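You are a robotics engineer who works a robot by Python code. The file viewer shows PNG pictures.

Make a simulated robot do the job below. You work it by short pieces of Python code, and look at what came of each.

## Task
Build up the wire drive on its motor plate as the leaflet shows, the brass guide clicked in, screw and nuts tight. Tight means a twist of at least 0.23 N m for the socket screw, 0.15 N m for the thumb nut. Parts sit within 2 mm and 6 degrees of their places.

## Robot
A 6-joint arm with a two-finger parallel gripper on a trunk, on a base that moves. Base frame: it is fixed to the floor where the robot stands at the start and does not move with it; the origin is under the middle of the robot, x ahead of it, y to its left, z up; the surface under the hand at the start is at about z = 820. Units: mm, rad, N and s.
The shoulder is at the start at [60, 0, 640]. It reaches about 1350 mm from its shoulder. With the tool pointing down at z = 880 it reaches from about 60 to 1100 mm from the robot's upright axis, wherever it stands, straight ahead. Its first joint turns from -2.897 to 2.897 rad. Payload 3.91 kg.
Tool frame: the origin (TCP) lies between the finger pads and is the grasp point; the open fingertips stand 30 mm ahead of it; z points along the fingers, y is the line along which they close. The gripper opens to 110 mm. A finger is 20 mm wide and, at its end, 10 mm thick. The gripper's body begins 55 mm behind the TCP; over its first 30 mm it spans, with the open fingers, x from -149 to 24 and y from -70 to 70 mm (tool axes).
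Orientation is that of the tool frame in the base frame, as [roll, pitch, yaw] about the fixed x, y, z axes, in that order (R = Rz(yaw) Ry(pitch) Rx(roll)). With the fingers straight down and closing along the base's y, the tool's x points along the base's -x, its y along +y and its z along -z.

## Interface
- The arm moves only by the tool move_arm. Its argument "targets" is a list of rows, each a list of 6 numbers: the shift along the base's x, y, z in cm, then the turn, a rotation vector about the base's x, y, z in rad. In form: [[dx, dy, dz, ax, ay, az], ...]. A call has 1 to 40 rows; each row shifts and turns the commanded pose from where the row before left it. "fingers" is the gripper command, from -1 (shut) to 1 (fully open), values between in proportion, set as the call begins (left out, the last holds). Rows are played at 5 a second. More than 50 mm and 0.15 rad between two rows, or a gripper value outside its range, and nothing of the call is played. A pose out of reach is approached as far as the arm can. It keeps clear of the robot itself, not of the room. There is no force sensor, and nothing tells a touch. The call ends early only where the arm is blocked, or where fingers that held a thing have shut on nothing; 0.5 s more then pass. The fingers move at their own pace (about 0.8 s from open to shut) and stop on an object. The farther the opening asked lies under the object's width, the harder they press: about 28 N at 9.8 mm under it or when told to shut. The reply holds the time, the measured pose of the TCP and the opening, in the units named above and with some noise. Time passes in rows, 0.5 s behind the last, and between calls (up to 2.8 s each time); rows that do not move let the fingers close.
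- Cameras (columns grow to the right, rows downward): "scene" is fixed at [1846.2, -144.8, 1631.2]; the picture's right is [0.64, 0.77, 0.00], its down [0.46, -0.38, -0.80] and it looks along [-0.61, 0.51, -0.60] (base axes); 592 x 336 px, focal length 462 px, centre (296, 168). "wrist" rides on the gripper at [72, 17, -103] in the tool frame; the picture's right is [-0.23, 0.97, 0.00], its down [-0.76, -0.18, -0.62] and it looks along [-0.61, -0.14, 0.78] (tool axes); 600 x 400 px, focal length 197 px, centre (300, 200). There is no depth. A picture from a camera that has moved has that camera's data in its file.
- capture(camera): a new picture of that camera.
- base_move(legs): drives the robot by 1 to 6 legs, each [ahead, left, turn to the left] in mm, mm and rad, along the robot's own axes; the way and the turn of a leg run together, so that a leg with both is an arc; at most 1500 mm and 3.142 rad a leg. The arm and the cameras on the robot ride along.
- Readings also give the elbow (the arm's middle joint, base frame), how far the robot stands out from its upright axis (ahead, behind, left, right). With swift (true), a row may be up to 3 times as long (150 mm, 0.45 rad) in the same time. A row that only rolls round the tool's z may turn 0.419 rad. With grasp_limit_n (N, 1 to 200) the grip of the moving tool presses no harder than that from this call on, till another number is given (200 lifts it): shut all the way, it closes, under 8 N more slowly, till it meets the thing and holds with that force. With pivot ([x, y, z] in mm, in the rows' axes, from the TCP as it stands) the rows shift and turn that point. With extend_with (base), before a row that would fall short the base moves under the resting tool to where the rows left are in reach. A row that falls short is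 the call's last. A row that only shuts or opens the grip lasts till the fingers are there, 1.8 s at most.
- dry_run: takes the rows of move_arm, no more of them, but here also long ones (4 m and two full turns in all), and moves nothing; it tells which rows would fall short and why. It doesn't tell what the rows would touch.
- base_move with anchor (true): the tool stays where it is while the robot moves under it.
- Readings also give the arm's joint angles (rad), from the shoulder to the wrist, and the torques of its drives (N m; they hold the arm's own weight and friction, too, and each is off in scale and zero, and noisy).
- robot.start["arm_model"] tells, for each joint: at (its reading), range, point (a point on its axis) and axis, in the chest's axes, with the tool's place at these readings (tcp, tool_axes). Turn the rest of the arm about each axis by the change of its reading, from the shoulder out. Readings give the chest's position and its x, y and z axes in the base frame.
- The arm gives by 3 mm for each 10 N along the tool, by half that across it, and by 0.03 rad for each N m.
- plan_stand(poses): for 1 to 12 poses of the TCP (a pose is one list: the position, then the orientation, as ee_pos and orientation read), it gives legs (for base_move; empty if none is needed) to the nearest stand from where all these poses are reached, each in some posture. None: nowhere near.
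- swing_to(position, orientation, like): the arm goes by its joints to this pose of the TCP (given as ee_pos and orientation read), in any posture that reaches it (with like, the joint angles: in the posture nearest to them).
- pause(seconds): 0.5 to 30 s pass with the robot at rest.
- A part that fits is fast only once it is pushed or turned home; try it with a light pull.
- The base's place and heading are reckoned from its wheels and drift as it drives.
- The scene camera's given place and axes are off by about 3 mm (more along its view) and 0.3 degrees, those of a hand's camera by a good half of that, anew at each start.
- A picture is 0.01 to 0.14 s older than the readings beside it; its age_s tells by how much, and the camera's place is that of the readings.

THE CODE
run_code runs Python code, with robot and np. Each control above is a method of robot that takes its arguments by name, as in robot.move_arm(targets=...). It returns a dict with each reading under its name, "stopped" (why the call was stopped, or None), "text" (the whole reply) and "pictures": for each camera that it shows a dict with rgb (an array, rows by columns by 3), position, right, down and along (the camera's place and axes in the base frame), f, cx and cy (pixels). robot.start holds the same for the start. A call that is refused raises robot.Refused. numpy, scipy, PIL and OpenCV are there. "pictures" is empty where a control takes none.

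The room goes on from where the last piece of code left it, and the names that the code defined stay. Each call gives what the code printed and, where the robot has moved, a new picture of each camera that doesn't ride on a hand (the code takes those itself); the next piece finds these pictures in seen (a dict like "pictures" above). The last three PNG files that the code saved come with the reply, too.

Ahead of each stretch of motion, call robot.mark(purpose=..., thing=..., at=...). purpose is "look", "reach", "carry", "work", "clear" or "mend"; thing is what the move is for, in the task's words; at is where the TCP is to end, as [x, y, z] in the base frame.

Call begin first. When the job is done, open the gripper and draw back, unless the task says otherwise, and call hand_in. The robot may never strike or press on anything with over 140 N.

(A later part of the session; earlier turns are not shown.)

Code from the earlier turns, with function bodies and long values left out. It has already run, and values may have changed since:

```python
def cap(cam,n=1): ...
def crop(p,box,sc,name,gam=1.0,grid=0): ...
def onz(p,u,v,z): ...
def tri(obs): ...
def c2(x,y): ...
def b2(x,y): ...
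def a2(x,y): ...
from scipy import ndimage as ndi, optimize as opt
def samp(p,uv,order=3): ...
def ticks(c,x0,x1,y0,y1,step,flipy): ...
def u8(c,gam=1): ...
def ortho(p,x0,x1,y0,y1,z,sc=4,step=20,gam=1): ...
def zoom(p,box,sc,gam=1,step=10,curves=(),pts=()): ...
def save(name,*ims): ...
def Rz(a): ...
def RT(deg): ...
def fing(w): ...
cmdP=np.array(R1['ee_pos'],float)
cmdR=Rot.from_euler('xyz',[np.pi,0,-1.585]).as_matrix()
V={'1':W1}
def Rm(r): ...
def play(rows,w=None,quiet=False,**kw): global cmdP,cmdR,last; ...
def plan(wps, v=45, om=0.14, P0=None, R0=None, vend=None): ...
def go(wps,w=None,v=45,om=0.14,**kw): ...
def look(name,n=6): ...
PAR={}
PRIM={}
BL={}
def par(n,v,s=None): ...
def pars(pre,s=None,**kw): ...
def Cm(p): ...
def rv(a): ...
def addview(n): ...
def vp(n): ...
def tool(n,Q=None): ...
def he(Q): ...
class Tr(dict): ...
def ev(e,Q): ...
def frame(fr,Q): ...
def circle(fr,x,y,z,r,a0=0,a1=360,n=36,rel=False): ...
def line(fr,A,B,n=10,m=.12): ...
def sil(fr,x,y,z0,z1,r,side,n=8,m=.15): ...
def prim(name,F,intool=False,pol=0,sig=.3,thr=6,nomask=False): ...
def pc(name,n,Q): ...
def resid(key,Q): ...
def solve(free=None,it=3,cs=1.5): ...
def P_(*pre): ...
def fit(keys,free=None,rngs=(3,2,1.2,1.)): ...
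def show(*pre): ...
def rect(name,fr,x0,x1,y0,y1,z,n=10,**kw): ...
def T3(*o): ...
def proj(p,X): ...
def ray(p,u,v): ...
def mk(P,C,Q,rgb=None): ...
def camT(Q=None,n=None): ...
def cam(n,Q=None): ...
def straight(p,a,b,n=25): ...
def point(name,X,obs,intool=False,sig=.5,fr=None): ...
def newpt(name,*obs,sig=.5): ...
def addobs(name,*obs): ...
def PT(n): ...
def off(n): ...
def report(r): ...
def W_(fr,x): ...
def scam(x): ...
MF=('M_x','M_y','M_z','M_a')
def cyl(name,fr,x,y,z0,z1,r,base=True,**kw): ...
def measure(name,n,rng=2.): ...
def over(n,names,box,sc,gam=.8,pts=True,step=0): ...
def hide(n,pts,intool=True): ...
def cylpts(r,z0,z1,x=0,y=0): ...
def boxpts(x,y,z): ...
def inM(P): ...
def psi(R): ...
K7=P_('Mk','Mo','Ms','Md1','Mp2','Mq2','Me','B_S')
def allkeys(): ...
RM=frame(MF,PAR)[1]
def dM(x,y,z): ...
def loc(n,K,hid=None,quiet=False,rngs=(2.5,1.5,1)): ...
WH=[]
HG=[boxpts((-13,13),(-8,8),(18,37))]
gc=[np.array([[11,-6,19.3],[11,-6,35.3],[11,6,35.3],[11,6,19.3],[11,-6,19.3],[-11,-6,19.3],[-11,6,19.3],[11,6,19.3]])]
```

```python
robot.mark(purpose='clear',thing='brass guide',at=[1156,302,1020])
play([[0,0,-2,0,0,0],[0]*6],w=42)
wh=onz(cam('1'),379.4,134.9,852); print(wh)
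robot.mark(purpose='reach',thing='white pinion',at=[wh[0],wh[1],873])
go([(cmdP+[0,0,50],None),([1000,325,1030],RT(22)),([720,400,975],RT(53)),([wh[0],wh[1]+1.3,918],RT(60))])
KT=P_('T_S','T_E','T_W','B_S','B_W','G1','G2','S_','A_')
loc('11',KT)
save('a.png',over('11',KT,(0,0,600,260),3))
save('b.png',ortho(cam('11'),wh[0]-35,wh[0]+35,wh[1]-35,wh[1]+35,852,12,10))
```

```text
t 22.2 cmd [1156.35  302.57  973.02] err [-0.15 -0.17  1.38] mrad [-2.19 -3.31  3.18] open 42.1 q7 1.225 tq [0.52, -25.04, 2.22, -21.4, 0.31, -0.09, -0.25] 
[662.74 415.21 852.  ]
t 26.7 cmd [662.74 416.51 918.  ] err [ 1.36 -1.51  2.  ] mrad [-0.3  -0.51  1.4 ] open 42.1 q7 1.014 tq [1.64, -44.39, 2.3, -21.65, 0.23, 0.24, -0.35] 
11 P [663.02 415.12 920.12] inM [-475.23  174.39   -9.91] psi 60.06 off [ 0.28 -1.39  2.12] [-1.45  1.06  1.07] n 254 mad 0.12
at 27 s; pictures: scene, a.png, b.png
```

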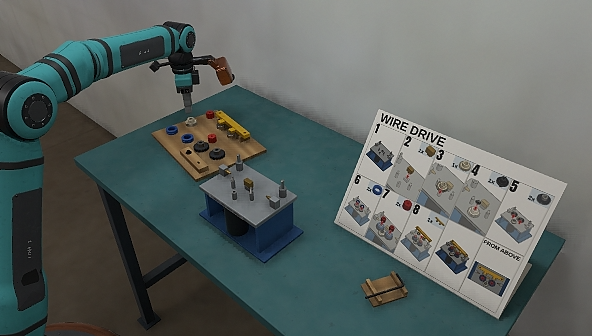

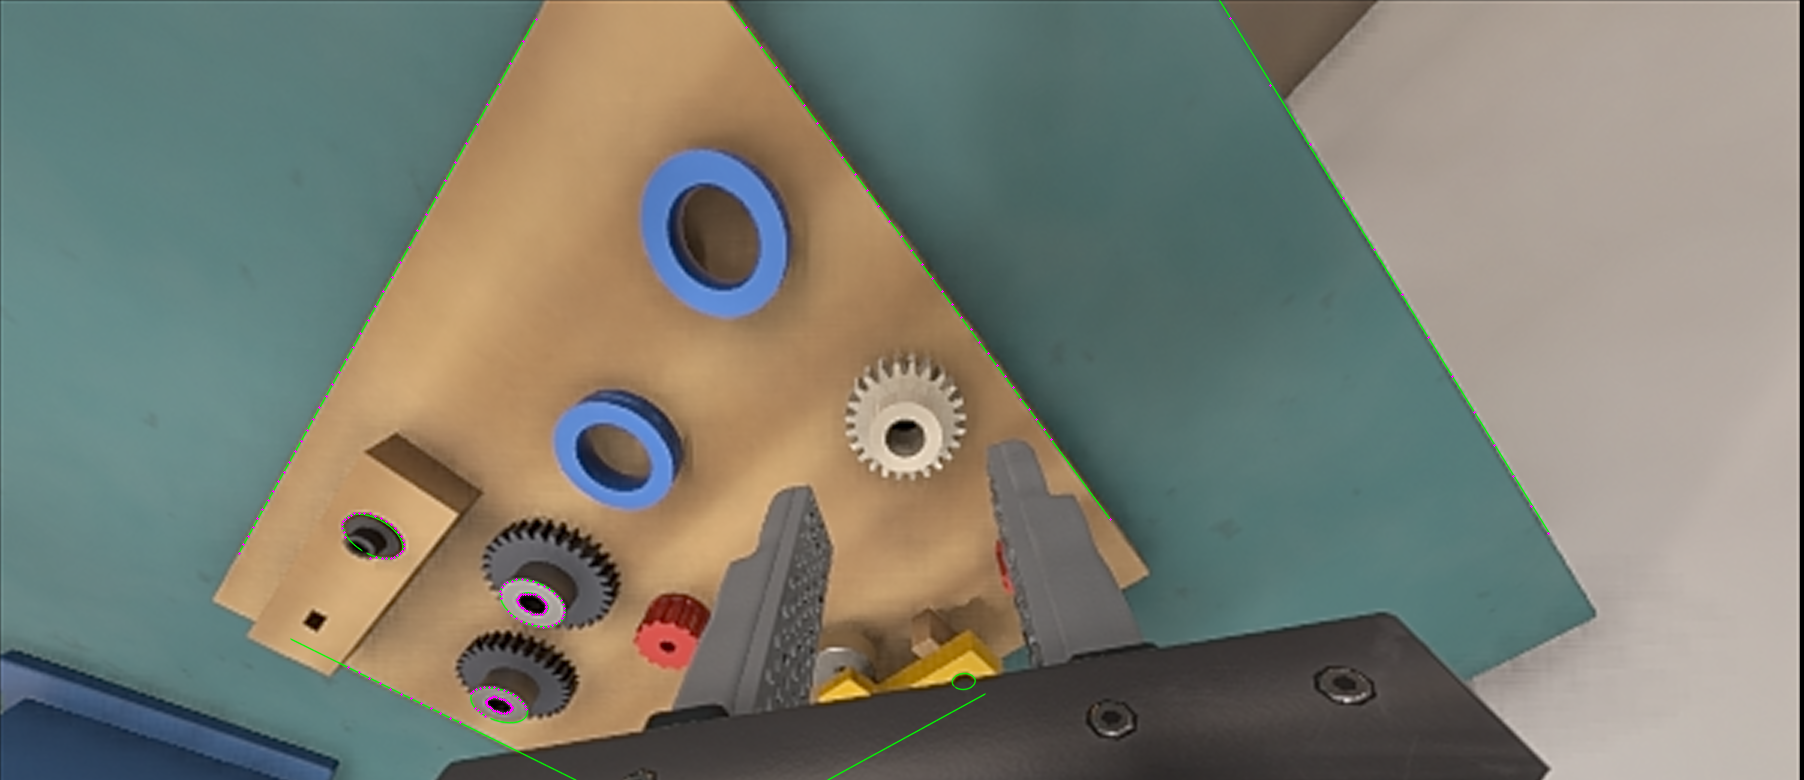

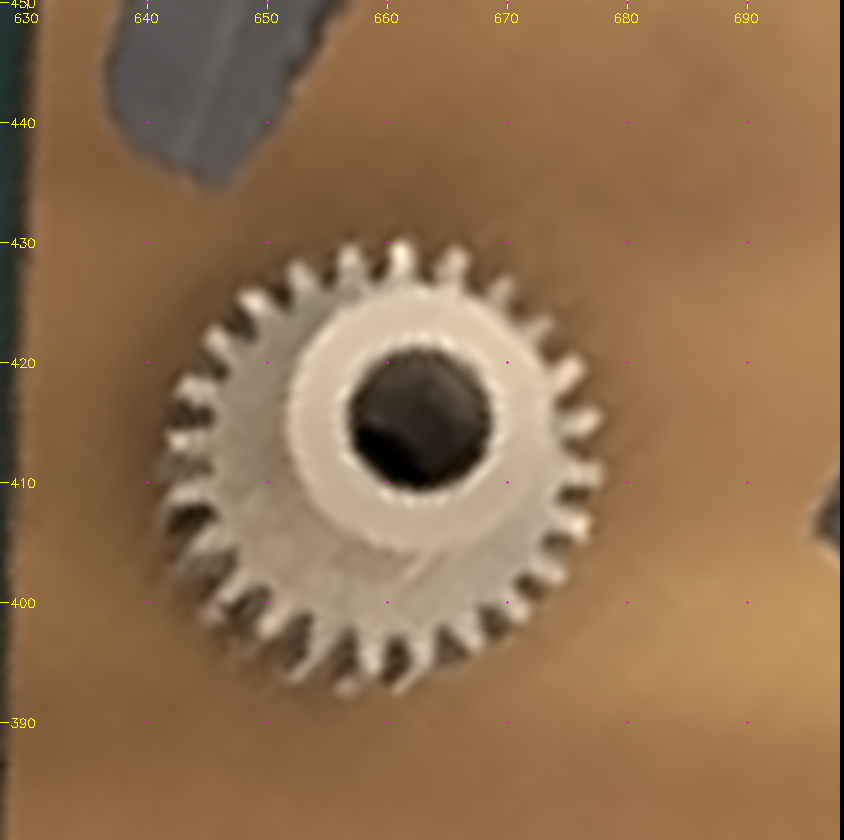

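```python
pars('P_',x=662.8,y=415.3,z=852,h=6.1,r=11)
prim('P_i',circle(None,'P_x','P_y','P_z','P_h'),thr=20)
for n,(u,v) in (('R1',(716,233)),('R2',(614,454))):
    X=onz(cam('11'),u/3,v/3,843); print(X); PAR[n+'x'],PAR[n+'y']=X[:2]
PAR['R_z']=843; PAR['R_h']=11.3; PAR['R_r']=18
for g in ('R1','R2'):
    prim(g+'o',circle(None,g+'x',g+'y','R_z','R_r',100,260,30,True),thr=12)
    prim(g+'i',circle(None,g+'x',g+'y','R_z','R_h',0,360,48),thr=8)
BL.pop(('S_w','11'),None)
fit([(k,n) for k in P_('P_i','R1','R2') for n in ['0','1','2','11']],free=[k for k in PAR if k.startswith(('P_','R_','R1','R2'))],rngs=(2,1.2))
fit(allkeys(),rngs=(1.2,1))
show('he','T_','P_','R','G','S_','M_'); print(off('11'))
def teeth(c,C,N,r,mask=None,Rf=np.eye(3),arc=None):
    a=np.linspace(0,2*np.pi,N*16,endpoint=False)
    X=np.array(C)+np.array([np.stack([q*np.cos(a),q*np.sin(a),0*a],1) for q in (r-.4,r,r+.4)])@Rf.T
    u=proj(c,X); I=samp(c,u).mean(0); I=I-ndi.uniform_filter1d(I,16,axis=0,mode='wrap')
    w=np.ones(len(a))
    if mask is not None:
        ui=np.clip(u[1],0,[599,399]).astype(int); w=ndi.minimum_filter1d(mask[ui[:,1],ui[:,0]].astype(float),16,mode='wrap')
    if arc is not None: w=w*(((np.degrees(a)-arc[0])%360)<arc[1]-arc[0])
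    w=ndi.uniform_filter1d(w,16,mode='wrap')
    return (I*(w*np.exp(1j*N*a))[:,None]).sum(0)/w.sum()
for z in range(836,848):
    h=teeth(cam('11'),[PAR['P_x'],PAR['P_y'],z],24,16.8)[2]
    print(z,'%.1f %.1f'%(abs(h),np.degrees(np.angle(h))/24),[round(abs(teeth(cam('4'),[PAR['G2x'],PAR['G2y'],z],N,22.4)[2]),1) for N in (30,31,32,33,34)])
save('a.png',over('11',P_('P_i','R1','R2'),(170,40,340,180),8))
```

```text
[663.18 343.52 843.  ]
[737.68 357.51 843.  ]
he0=-1.29(0.31)  he3=0.55(0.67)  he1=-1.54(0.18)  he4=1.19(0.63)  he2=2.02(0.71)  he5=0.38(1.00)  T_x=626.56(0.34)  T_y=290.00(0.36)  T_z=831.00(0.78)  T_a=-2.32(0.06)  T_L=299.70(0.30)  T_W=236.32(20.00)  G_z=853.41(0.77)  G_r=11.06(0.02)  G_h=5.13(0.02)  G1x=805.66(0.31)  G1y=368.22(0.25)  G2x=869.54(0.33)  G2y=384.29(0.23)  R_z=843.42(0.78)  R_r=18.55(0.04)  R_h=11.97(0.03)  R1x=665.02(0.33)  R1y=344.32(0.33)  R2x=739.21(0.32)  R2y=358.51(0.28)  S_x=822.63(0.30)  S_y=316.96(0.23)  S_z=848.63(0.82)  S_r=9.04(0.03)  M_x=1156.79(0.39)  M_y=302.23(0.26)  M_z=929.75(0.78)  M_a=7.24(0.06)  P_x=663.26(0.39)  P_y=415.25(0.42)  P_z=851.99(1.00)  P_h=6.03(0.06)  P_r=11.00(20.00)
(array([ 0.71, -1.54,  2.2 ]), array([-1.07,  0.6 ,  0.91]))
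836 7.6 2.7 [np.float64(8.4), np.float64(0.3), np.float64(3.1), np.float64(3.7), np.float64(1.4)]
837 4.4 2.4 [np.float64(8.6), np.float64(4.1), np.float64(4.0), np.float64(2.0), np.float64(1.9)]
838 2.2 -3.5 [np.float64(5.4), np.float64(5.6), np.float64(1.4), np.float64(1.3), np.float64(2.6)]
839 10.7 -4.5 [np.float64(0.5), np.float64(3.6), np.float64(2.2), np.float64(3.1), np.float64(2.1)]
840 19.7 -4.7 [np.float64(6.3), np.float64(0.4), np.float64(3.4), np.float64(2.0), np.float64(0.9)]
841 26.2 -4.7 [np.float64(9.6), np.float64(5.3), np.float64(2.1), np.float64(0.9), np.float64(0.6)]
842 27.6 -4.8 [np.float64(9.9), np.float64(9.1), np.float64(1.8), np.float64(1.1), np.float64(0.9)]
843 23.3 -4.7 [np.float64(8.5), np.float64(10.1), np.float64(6.2), np.float64(1.3), np.float64(1.1)]
844 14.6 -4.6 [np.float64(4.8), np.float64(9.3), np.float64(8.7), np.float64(4.5), np.float64(0.6)]
845 3.8 -4.1 [np.float64(0.7), np.float64(6.3), np.float64(8.9), np.float64(7.3), np.float64(3.0)]
846 6.0 2.6 [np.float64(4.4), np.float64(1.3), np.float64(6.6), np.float64(7.9), np.float64(5.3)]
847 11.3 2.8 [np.float64(5.1), np.float64(3.4), np.float64(2.1), np.float64(6.0), np.float64(6.0)]
at 27 s; pictures: a.png
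```

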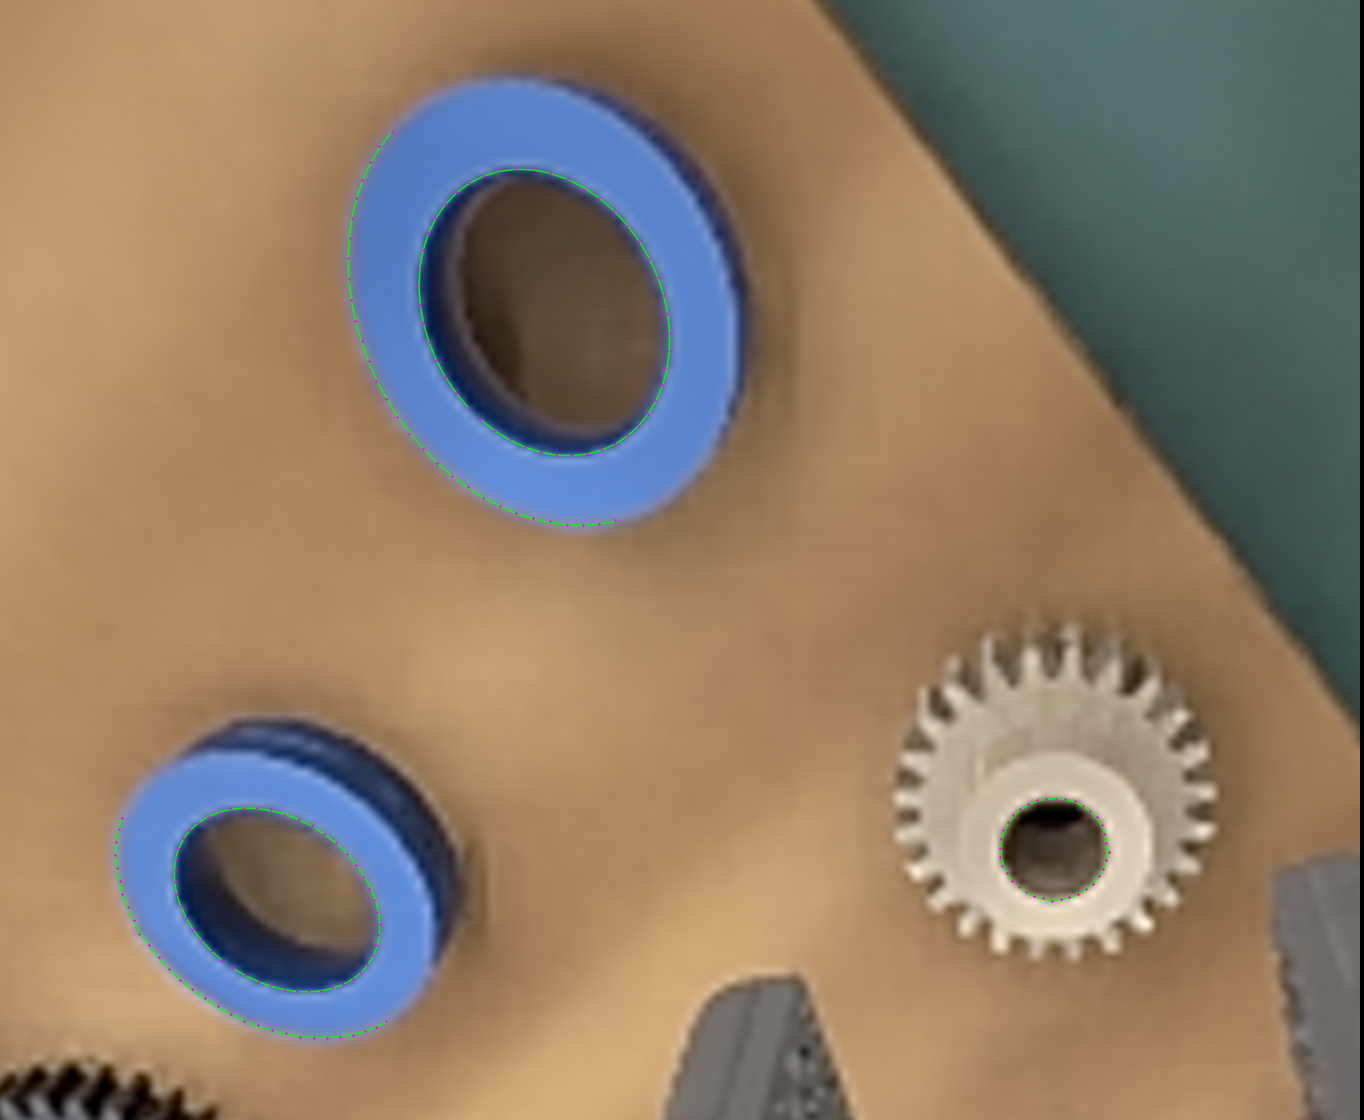

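```python
KT=P_('T_S','T_E','T_W','B_S','B_W','G1','G2','A_','R1','R2')
o=off('11')[0]
go([(np.array([PAR['P_x'],PAR['P_y'],873.5])-o,None)],v=18)
loc('12',KT)
fit([('P_i','12')],free=['P_x','P_y','P_z','P_h']+vp('12'),rngs=(1.5,1)); show('P_')
P,R=tool('12'); print('in tool',R.T@(PT('P_')-P))
save('a.png',over('12',KT+['P_i'],(100,0,450,240),4))
```

```text
t 27.8 cmd [662.55 416.79 871.3 ] err [1.85 0.41 1.6 ] mrad [-2.03  0.49  1.4 ] open 42.1 q7 1.014 tq [0.2, -45.63, 1.31, -21.28, 0.16, -0.31, -0.32] 
12 P [663.41 415.43 874.04] inM [-475.17  174.49  -55.72] psi 60.08 off [ 0.87 -1.36  2.74] [-2.3   0.26  1.43] n 298 mad 0.09
P_x=663.30(0.15)  P_y=415.30(0.19)  P_z=851.72(0.46)  P_h=6.10(0.04)  P_r=11.00(20.00)
in tool [ 0.13  0.05 22.33]
at 28 s; pictures: scene, a.png
```

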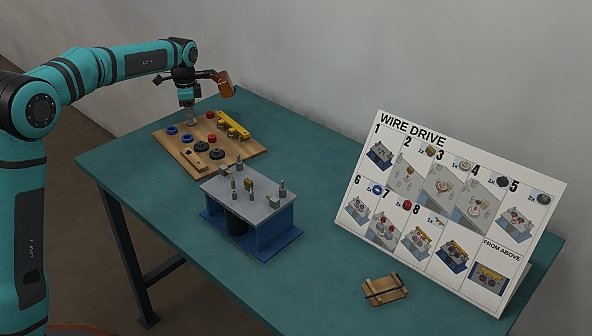

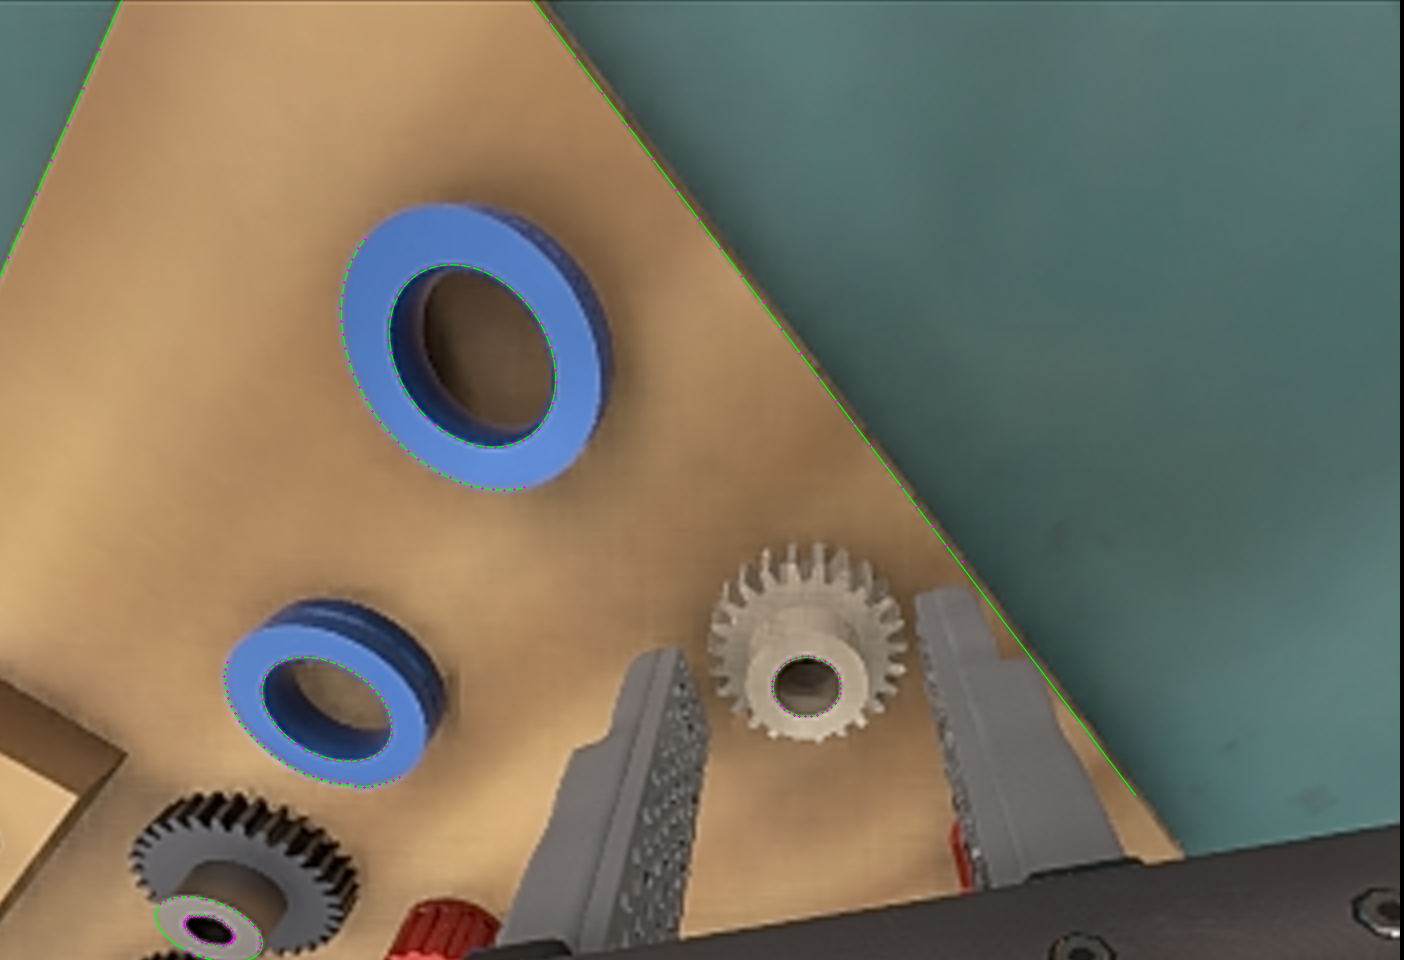

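```python
play([[0,0,-1,0,0,0],[0]*6,[0]*6],w=0)
HP=[cylpts(20,30,43),cylpts(12,20,32)]
loc('13',KT,HP)
def inhand(n,z,rads,x=0,y=0,show_=True):
    pars('H_',5,x=x,y=y); par('H_z',z,.01); ks=[]
    for i,(r_,a0,a1) in enumerate(rads):
        par('H_r%d'%i,r_,.15); prim('H%d'%i,circle(None,'H_x','H_y','H_z','H_r%d'%i,a0,a1),intool=True,nomask=True,thr=8); ks.append(('H%d'%i,n))
    fit(ks,free=['H_x','H_y']+['H_r%d'%i for i in range(len(rads))],rngs=(2.5,1.5,1))
    im=over(n,[k[0] for k in ks],(255,120,345,210),7)
    print('in hand',PT('H_'),[round(PAR['H_r%d'%i],2) for i in range(len(rads))],['%.2f'%resid(k,PAR).std() for k in ks if k in BL])
    for k in ks: BL.pop(k,None)
    return PT('H_'),im
P,R=tool('13'); hz=P[2]-PAR['P_z']; print('bottom below tcp',P[2]-PAR['T_z'])
h,im0=inhand('13',hz,[(6.1,0,360)])
sh=W_(MF,(0,PAR['m_sy'],PAR['m_sz']))
robot.mark(purpose='carry',thing='white pinion',at=[sh[0],sh[1],972])
oM=np.array([0,-.4,1.9])
a=plan([(cmdP+[0,0,15],None)],v=14)
b=plan([([720,395,975],RT(65)),([1000,290,1040],RT(87)),([sh[0],sh[1]+.4,1030],RT(97.2))],P0=cmdP+[0,0,15])
play(np.vstack([a,b]))
KM=P_('Ms','Md','Mp','Mq','Me','B_S')
WH=[[W_(MF,q) for q in boxpts((-12,12),(-7,7),(0,27))]]+[[W_(MF,q) for q in boxpts((s*58,s*96),(-13,5),(0,26))] for s in (-1,1)]
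loc('14',KM,HP)
h,im=inhand('14',hz,[(6.1,0,360)])
save('a.png',over('14',KM,(120,40,480,250),5)); save('b.png',im0,im)
```

```text
t 28.5 cmd [662.55 416.79 870.3 ] err [1.85 0.71 2.2 ] mrad [-2.53 -0.38  1.4 ] open 21.0 q7 1.014 tq [0.33, -44.66, 1.8, -20.69, 0.06, -0.05, -0.33] 
13 P [663.3  416.07 872.67] inM [-475.2   175.13  -57.09] psi 60.08 off [ 0.76 -0.73  2.37] [-2.78 -1.01  1.39] n 313 mad 0.09
bottom below tcp 41.66883996003605
in hand [ 0.53 -0.05 20.94] [np.float64(6.15)] ['0.10']
t 33.3 cmd [1162.37  258.7  1030.  ] err [1.33 0.7  3.  ] mrad [-7.   -0.47 -0.87] open 21.0 q7 -0.372 tq [-0.75, -21.08, 1.96, -21.56, 0.42, -0.27, -0.32] 
14 P [1163.24  258.31 1032.61] inM [  0.87 -44.38 102.86] psi 97.31 off [ 0.87 -0.39  2.61] [-5.37 -0.06  1.98] n 149 mad 0.14
in hand [ 0.41 -0.09 20.94] [np.float64(6.09)] ['0.28']
at 33 s; pictures: scene, a.png, b.png
```

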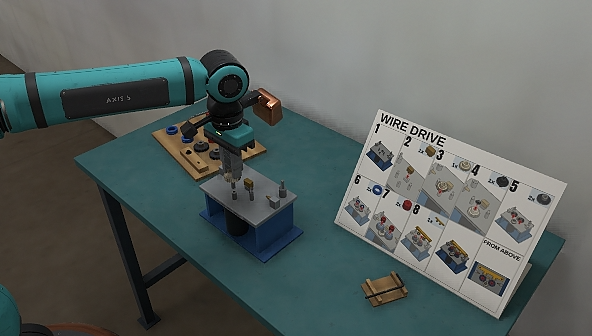

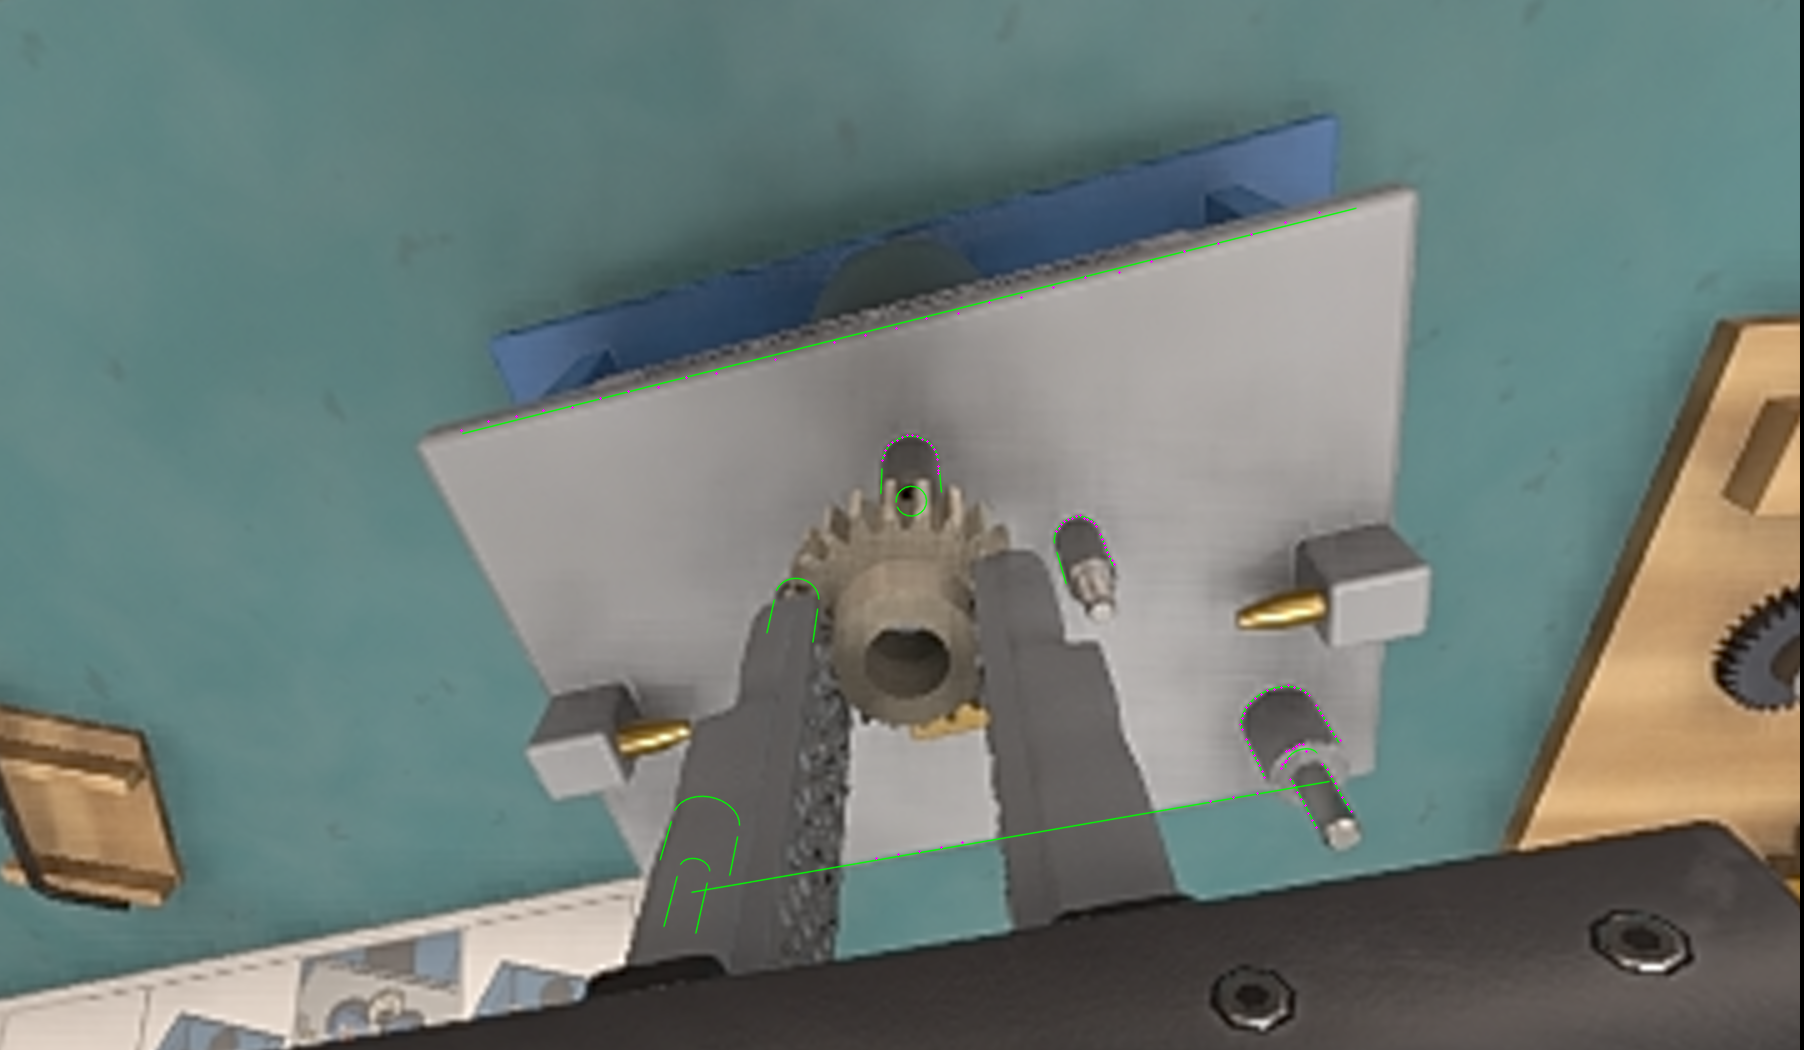

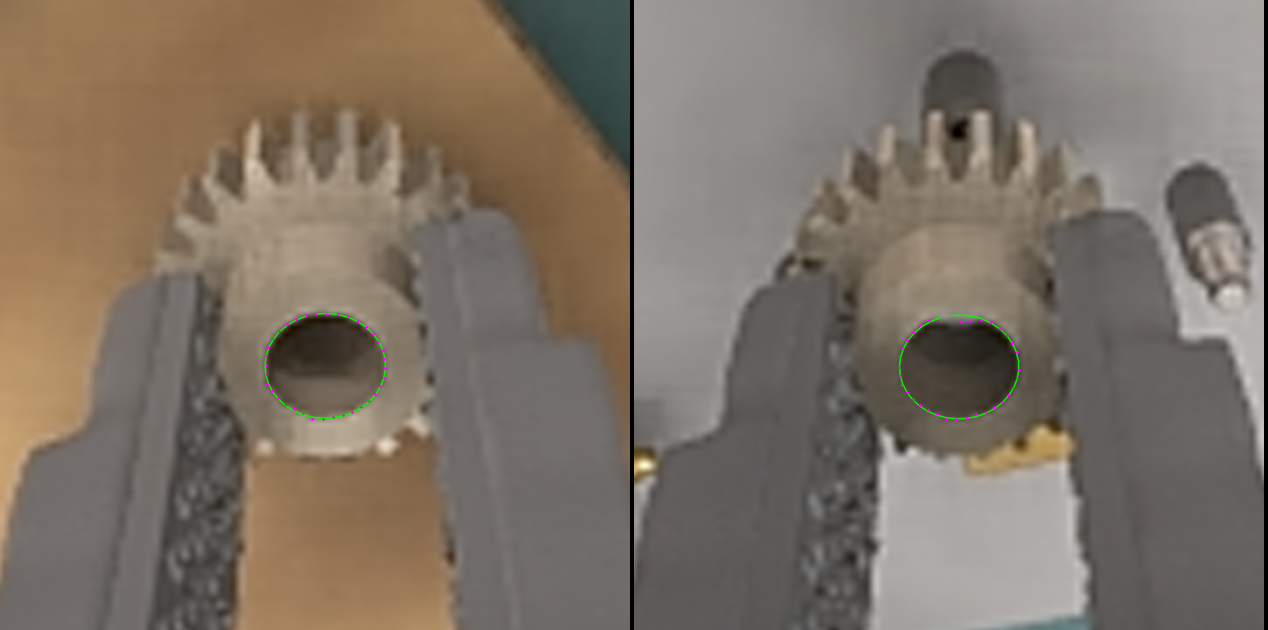

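```python
pars('m_',x0=-95.5,x1=95.5,bx0=-115,bx1=115,by0=-71,bz=(-107,1.5),bz0=(-111,1.5))
prim('MeW',line(MF,('m_x0',60,'m_ez'),('m_x0',-69,'m_ez'),30,.03),thr=4); prim('MeE',line(MF,('m_x1',-69,'m_ez'),('m_x1',60,'m_ez'),30,.03),thr=4)
PRIM['MeW']['ch']=PRIM['MeE']['ch']=(-1,.5,.5)
c=cam('14'); print([inM(onz(c,120+u/5,40+v/5,PAR['M_z']-107)) for u,v in [(492,342),(1338,121)]])
PAR['m_bx1']=inM(onz(c,120+492/5,40+342/5,PAR['M_z']-107))[0]; PAR['m_bx0']=inM(onz(c,120+1338/5,40+121/5,PAR['M_z']-107))[0]
prim('MbW',line(MF,('m_bx0',-56,'m_bz'),('m_bx0',-70,'m_bz'),6),thr=5); prim('MbE',line(MF,('m_bx1',-70,'m_bz'),('m_bx1',-56,'m_bz'),6),thr=5)
prim('MbS',line(MF,(-112,'m_by0','m_bz0'),(112,'m_by0','m_bz0'),40,.03),thr=4); PRIM['MbS']['ch']=(0,-1,1)
KF=P_('Ms','Md','Mp','Mq','MeN','MeW','MeE','Mb','T_E','T_S','B_S')
BL.pop(('MeS','14'))
fit([(k,'14') for k in KF],rngs=(2,1.2,1)); show('he','M_','m_'); print(inM(tool('14')[0]),off('14'))
def aim(n,h,T):
    P,R=tool(n); d=np.array(T)-(P+R@np.array(h)); print('held point inM',inM(P+R@np.array(h)),'to go',RM.T@d); return V[n]['cmdP']+d
hb=[.45,-.07,41.7]
def SH(z=0): return W_(MF,(0,PAR['m_sy'],PAR['m_sz']+z))
go([(aim('14',hb,SH(3)),None)],v=16)
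loc('15',KF,HP); solve(); aim('15',hb,SH(3))
save('a.png',over('15',KF,(100,40,550,250),4))
```

```text
[array([ 119.88,  -70.78, -107.  ]), array([-120.96,  -69.99, -107.  ])]
he0=-1.16(0.24)  he3=1.21(0.52)  he1=-1.24(0.15)  he4=0.86(0.55)  he2=1.90(0.65)  he5=0.96(0.77)  M_x=1156.79(0.26)  M_y=302.41(0.23)  M_z=929.96(0.67)  M_a=7.20(0.05)  m_kL=5.27(0.16)  m_kW=2.26(0.10)  m_kz=10.48(0.18)  m_oL=8.91(0.09)  m_oW=5.80(20.00)  m_sy=-44.27(0.12)  m_sr=5.92(0.03)  m_sz=19.99(0.12)  m_sh=2.94(0.04)  m_dx=31.92(0.07)  m_dy=-20.30(0.11)  m_dr=4.93(0.04)  m_dz=22.00(20.00)  m_dt=34.00(20.00)  m_px=74.91(0.09)  m_py=37.64(0.11)  m_pr=8.91(0.05)  m_pz=18.03(0.30)  m_qr=3.81(0.05)  m_qz=46.00(20.00)  m_L=96.00(20.00)  m_y0=-71.38(0.21)  m_y1=61.94(0.15)  m_ez=-1.22(0.31)  m_ez2=-7.00(2.00)  m_x0=-95.50(20.00)  m_x1=95.50(20.00)  m_bx0=-119.52(0.58)  m_bx1=120.46(0.74)  m_by0=-71.52(0.27)  m_bz=-106.98(1.50)  m_bz0=-111.00(1.50)
[  0.89 -44.02 102.63] (array([0.82, 0.15, 2.59]), array([-6.91, -1.2 ,  1.7 ]))
held point inM [  0.97 -44.76  60.93] to go [ -0.97   0.49 -37.94]
t 34.6 cmd [1161.34  259.07  992.06] err [ 0.66 -0.97  0.44] mrad [-7.14  0.7   1.13] open 21.0 q7 -0.37 tq [0.05, -22.95, 1.96, -21.19, 0.17, -0.27, -0.23] 
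15 P [1162.1   258.63  993.47] inM [ -0.22 -44.1   63.51] psi 97.29 off [ 0.76 -0.45  1.41] [-6.9   0.31  1.52] n 133 mad 0.14
held point inM [ -0.28 -44.79  21.88] to go [0.28 0.52 1.13]
at 35 s; pictures: scene, a.png
```

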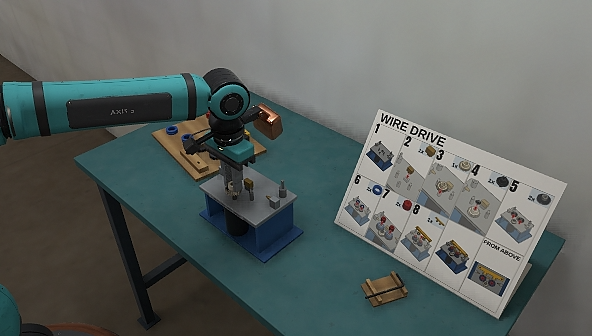

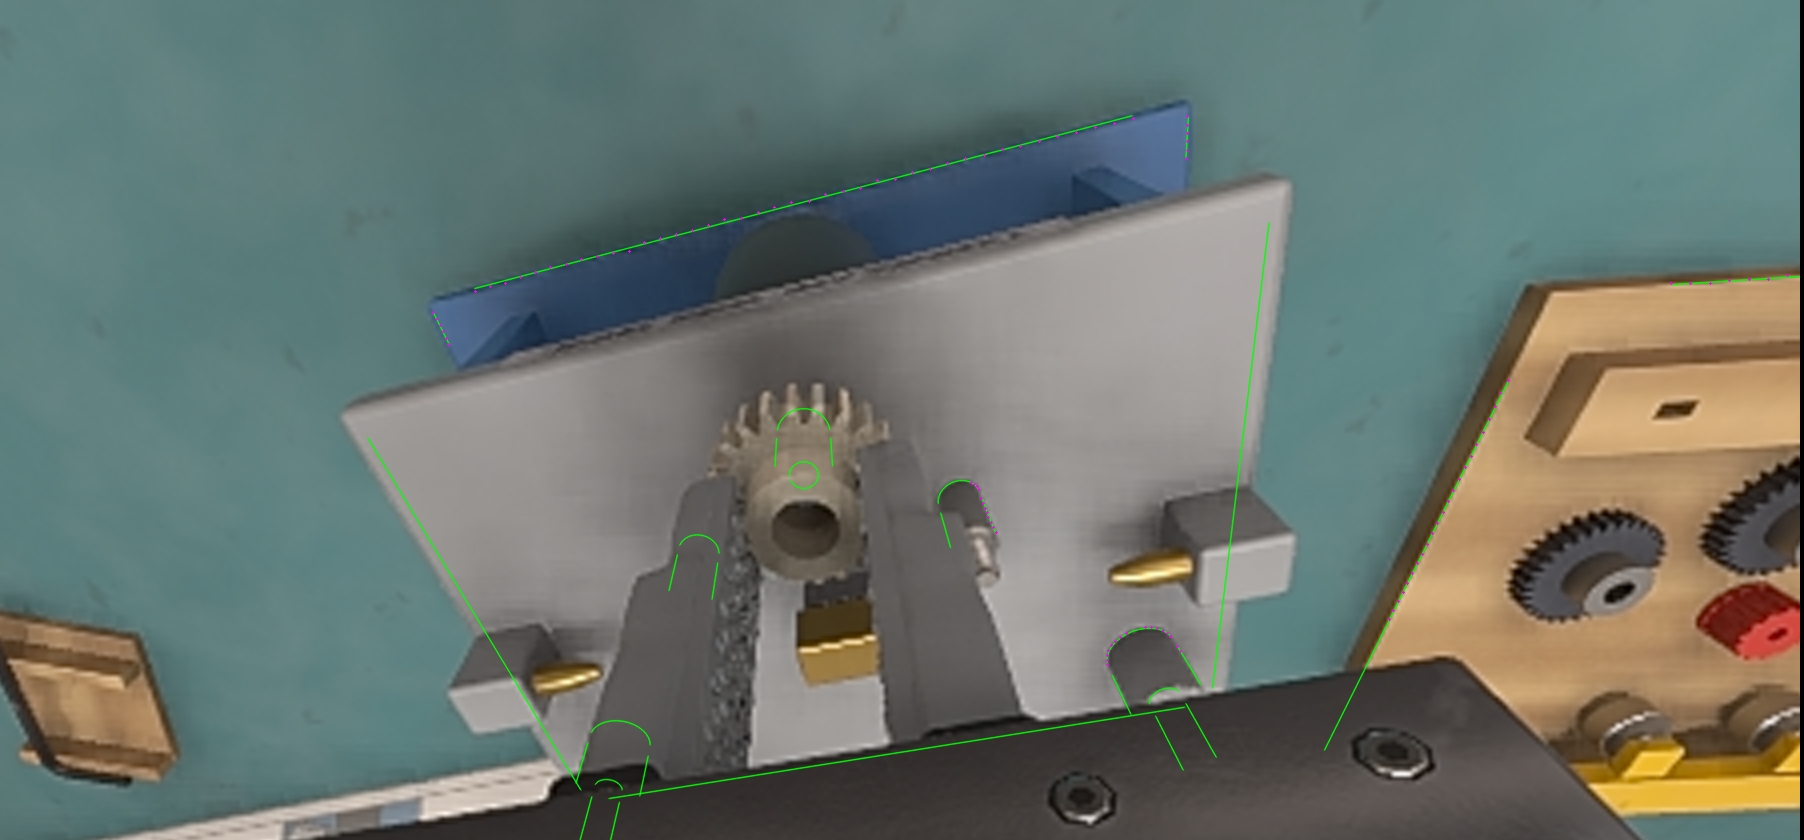

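```python
par('m_x0',-99.8); par('m_x1',99.8)
c=cam('15')
f=lambda u,v,z: inM(onz(c,100+u/4,40+v/4,PAR['M_z']+z))
print([f(1166,503,0),f(1253,487,0),f(1296,534,22),f(1200,550,22),f(1201,605,22),f(1288,593,22),f(538,625,0),f(480,635,0),f(449,691,22),f(470,733,22)])
print([f(350,402,-8),f(1272,173,-8)])
c=cam('6'); f=lambda u,v,z: inM(onz(c,120+u/5,v/5,PAR['M_z']+z))
print([f(722,217,22),f(820,190,22),f(670,36,22)])
save('a.png',zoom(cam('15'),(370,150,440,200),12),zoom(cam('15'),(200,185,260,235),12))
```

```text
[array([-79.13,  -8.45,   0.  ]), array([-98.53,  -8.2 ,   0.  ]), array([-97.57,  -8.85,  22.  ]), array([-78.32,  -9.31,  22.  ]), array([-79.67,   5.74,  22.  ]), array([-98.13,   6.67,  22.  ]), array([80.05, -8.47,  0.  ]), array([96.52, -8.87,  0.  ]), array([97.14, -8.74, 22.  ]), array([99.03,  5.59, 22.  ])]
[array([ 99.17, -71.69,  -8.  ]), array([-98.18, -71.98,  -8.  ])]
[array([-78.45,  -9.33,  22.  ]), array([-78.07,   5.09,  22.  ]), array([-97.55,  -9.63,  22.  ])]
at 35 s; pictures: a.png
```

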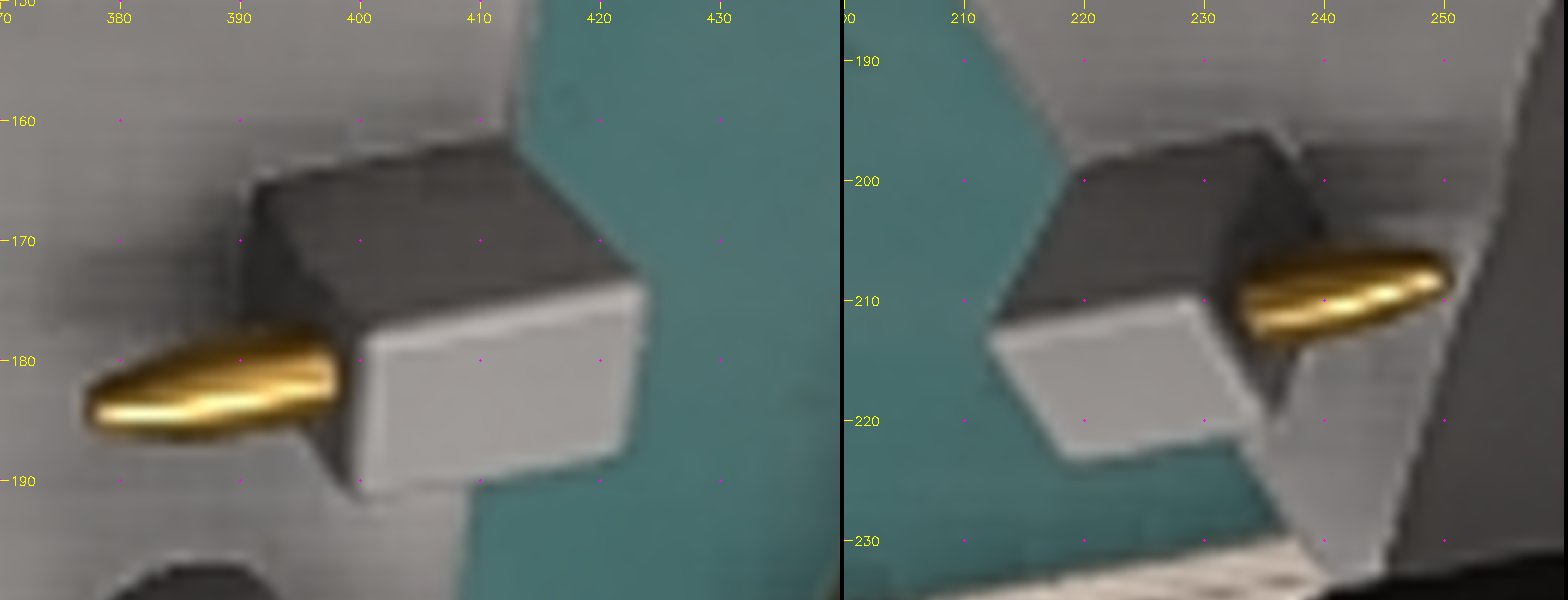

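```python
pars('m_',wy=-8.4,wz=22.3,wx0=78.5,wx1=97.8,fy=-72.1,fz=(-8,1))
for i,s in ((1,'-'),(2,'')):
    S=-1 if s else 1
    prim('Mw%da'%i,line(MF,(S*80,'m_wy',0),(S*97,'m_wy',0),8),nomask=True)
    prim('Mw%db'%i,line(MF,(S*80,'m_wy','m_wz'),(S*97,'m_wy','m_wz'),8),nomask=True,thr=12)
    prim('Mw%dc'%i,line(MF,(s+'m_wx0',-8,'m_wz'),(s+'m_wx0',5,'m_wz'),6),nomask=True,thr=12)
    prim('Mw%dd'%i,line(MF,(s+'m_wx1',-8,'m_wz'),(s+'m_wx1',5,'m_wz'),6),nomask=True,thr=12)
prim('Mf1',line(MF,(-98,'m_fy','m_fz'),(-50,'m_fy','m_fz'),12,.03)); prim('Mf2',line(MF,(50,'m_fy','m_fz'),(98,'m_fy','m_fz'),12,.03))
for k in ('Mf1','Mf2'): PRIM[k]['ch']=(-1,.5,.5); PRIM[k]['thr']=3
KF=P_('Ms','Md','Mp','Mq','MeN','MeW','MeE','Mb','Mw','Mf','T_E','T_S','B_S')
fit([(k,n) for k in KF for n in ('14','15')],rngs=(2,1.2,1)); show('he','M_','m_'); print(inM(tool('15')[0]),off('15')); aim('15',hb,SH(3))
save('a.png',over('15',KF,(160,40,460,250),5.5))
```

```text
he0=-1.20(0.22)  he3=1.00(0.49)  he1=-1.29(0.15)  he4=0.73(0.53)  he2=1.98(0.63)  he5=0.93(0.71)  M_x=1156.88(0.22)  M_y=302.35(0.22)  M_z=929.71(0.65)  M_a=7.21(0.04)  m_kL=5.27(0.16)  m_kW=2.27(0.10)  m_kz=10.51(0.18)  m_oL=8.91(0.09)  m_oW=5.80(20.00)  m_sy=-44.29(0.12)  m_sr=5.92(0.03)  m_sz=19.99(0.12)  m_sh=2.94(0.04)  m_dx=31.93(0.07)  m_dy=-20.31(0.11)  m_dr=4.94(0.04)  m_dz=22.00(20.00)  m_dt=34.00(20.00)  m_px=74.92(0.08)  m_py=37.64(0.11)  m_pr=8.90(0.05)  m_pz=18.15(0.30)  m_qr=3.80(0.05)  m_qz=46.00(20.00)  m_L=96.00(20.00)  m_y0=-71.56(0.20)  m_y1=62.05(0.14)  m_ez=-1.50(0.28)  m_ez2=-7.00(2.00)  m_x0=-99.39(0.15)  m_x1=99.40(0.20)  m_bx0=-119.68(0.54)  m_bx1=119.99(0.70)  m_by0=-71.48(0.27)  m_bz=-106.32(1.40)  m_bz0=-110.70(1.46)  m_wy=-8.98(0.16)  m_wz=22.49(0.16)  m_wx0=78.98(0.14)  m_wx1=97.62(0.16)  m_fy=-72.35(0.25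)  m_fz=-8.21(0.94)
[ -0.36 -43.96  63.76] (array([ 0.7 , -0.38,  1.41]), array([-7.57,  0.09,  1.44]))
held point inM [ -0.33 -44.73  22.07] to go [0.33 0.44 0.93]
at 35 s; pictures: a.png
```

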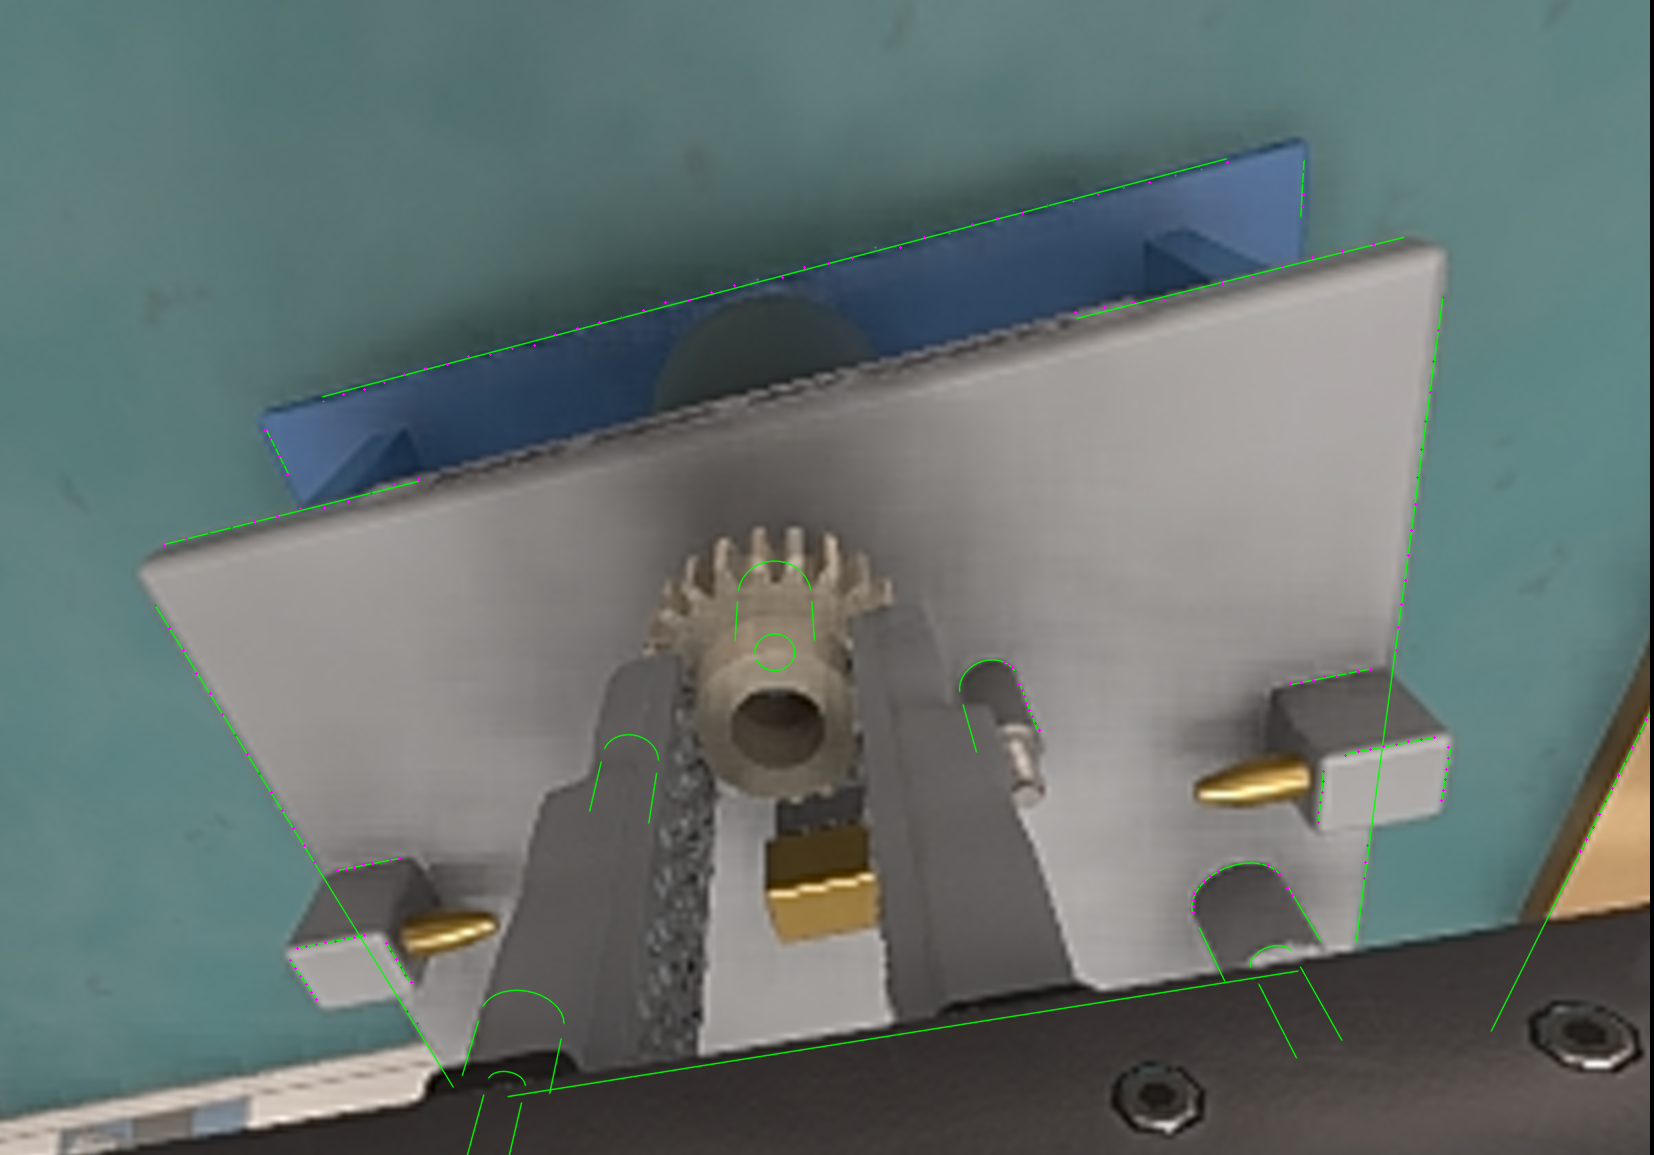

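```python
play([np.r_[dM(.33,.2,-.5),.006,0,0],[0,0,-1,0,0,0],[0,0,-1.5,0,0,0],[0,0,-2,0,0,0],[0,0,-2,0,0,0]])
loc('16',KF,HP); t=aim('16',hb,SH(-21))
if off('16')[0][2]<3.3:
    go([(np.r_[cmdP[:2],t[2]],None)],v=5)
    loc('17',KF,HP); aim('17',hb,SH(-20)); n='17'
else: n='16'
h,im=inhand(n,hz,[(6.1,0,360)])
save('a.png',over(n,KF,(160,40,460,250),3.5),im)
```

```text
t 36.0 cmd [1161.64  259.31  985.06] err [ 2.06 -0.81  1.44] mrad [-2.36  3.07  2.15] open 21.0 q7 -0.374 tq [1.61, -21.36, 1.57, -20.07, 0.26, -0.3, -0.31] 
16 P [1162.86  258.94  986.17] inM [  0.49 -43.82  56.46] psi 97.29 off [ 1.22 -0.37  1.12] [-2.53  2.06  1.65] n 236 mad 0.10
held point inM [  0.49 -44.11  14.76] to go [ -0.49  -0.17 -15.77]
t 37.4 cmd [1161.64  259.31  969.29] err [ 1.46 -1.31  1.11] mrad [-2.11  1.09  0.14] open 21.0 q7 -0.374 tq [-0.65, -20.98, 1.39, -20.7, 0.17, -0.23, -0.45] 
17 P [1162.6   259.12  971.17] inM [  0.25 -43.61  41.46] psi 97.29 off [ 0.96 -0.19  1.89] [-3.39  2.03  1.66] n 215 mad 0.12
held point inM [  0.25 -43.94  -0.24] to go [-0.25 -0.35  0.23]
in hand [ 0.42  0.07 20.94] [np.float64(6.2)] ['0.23']
at 37 s; pictures: scene, a.png
```

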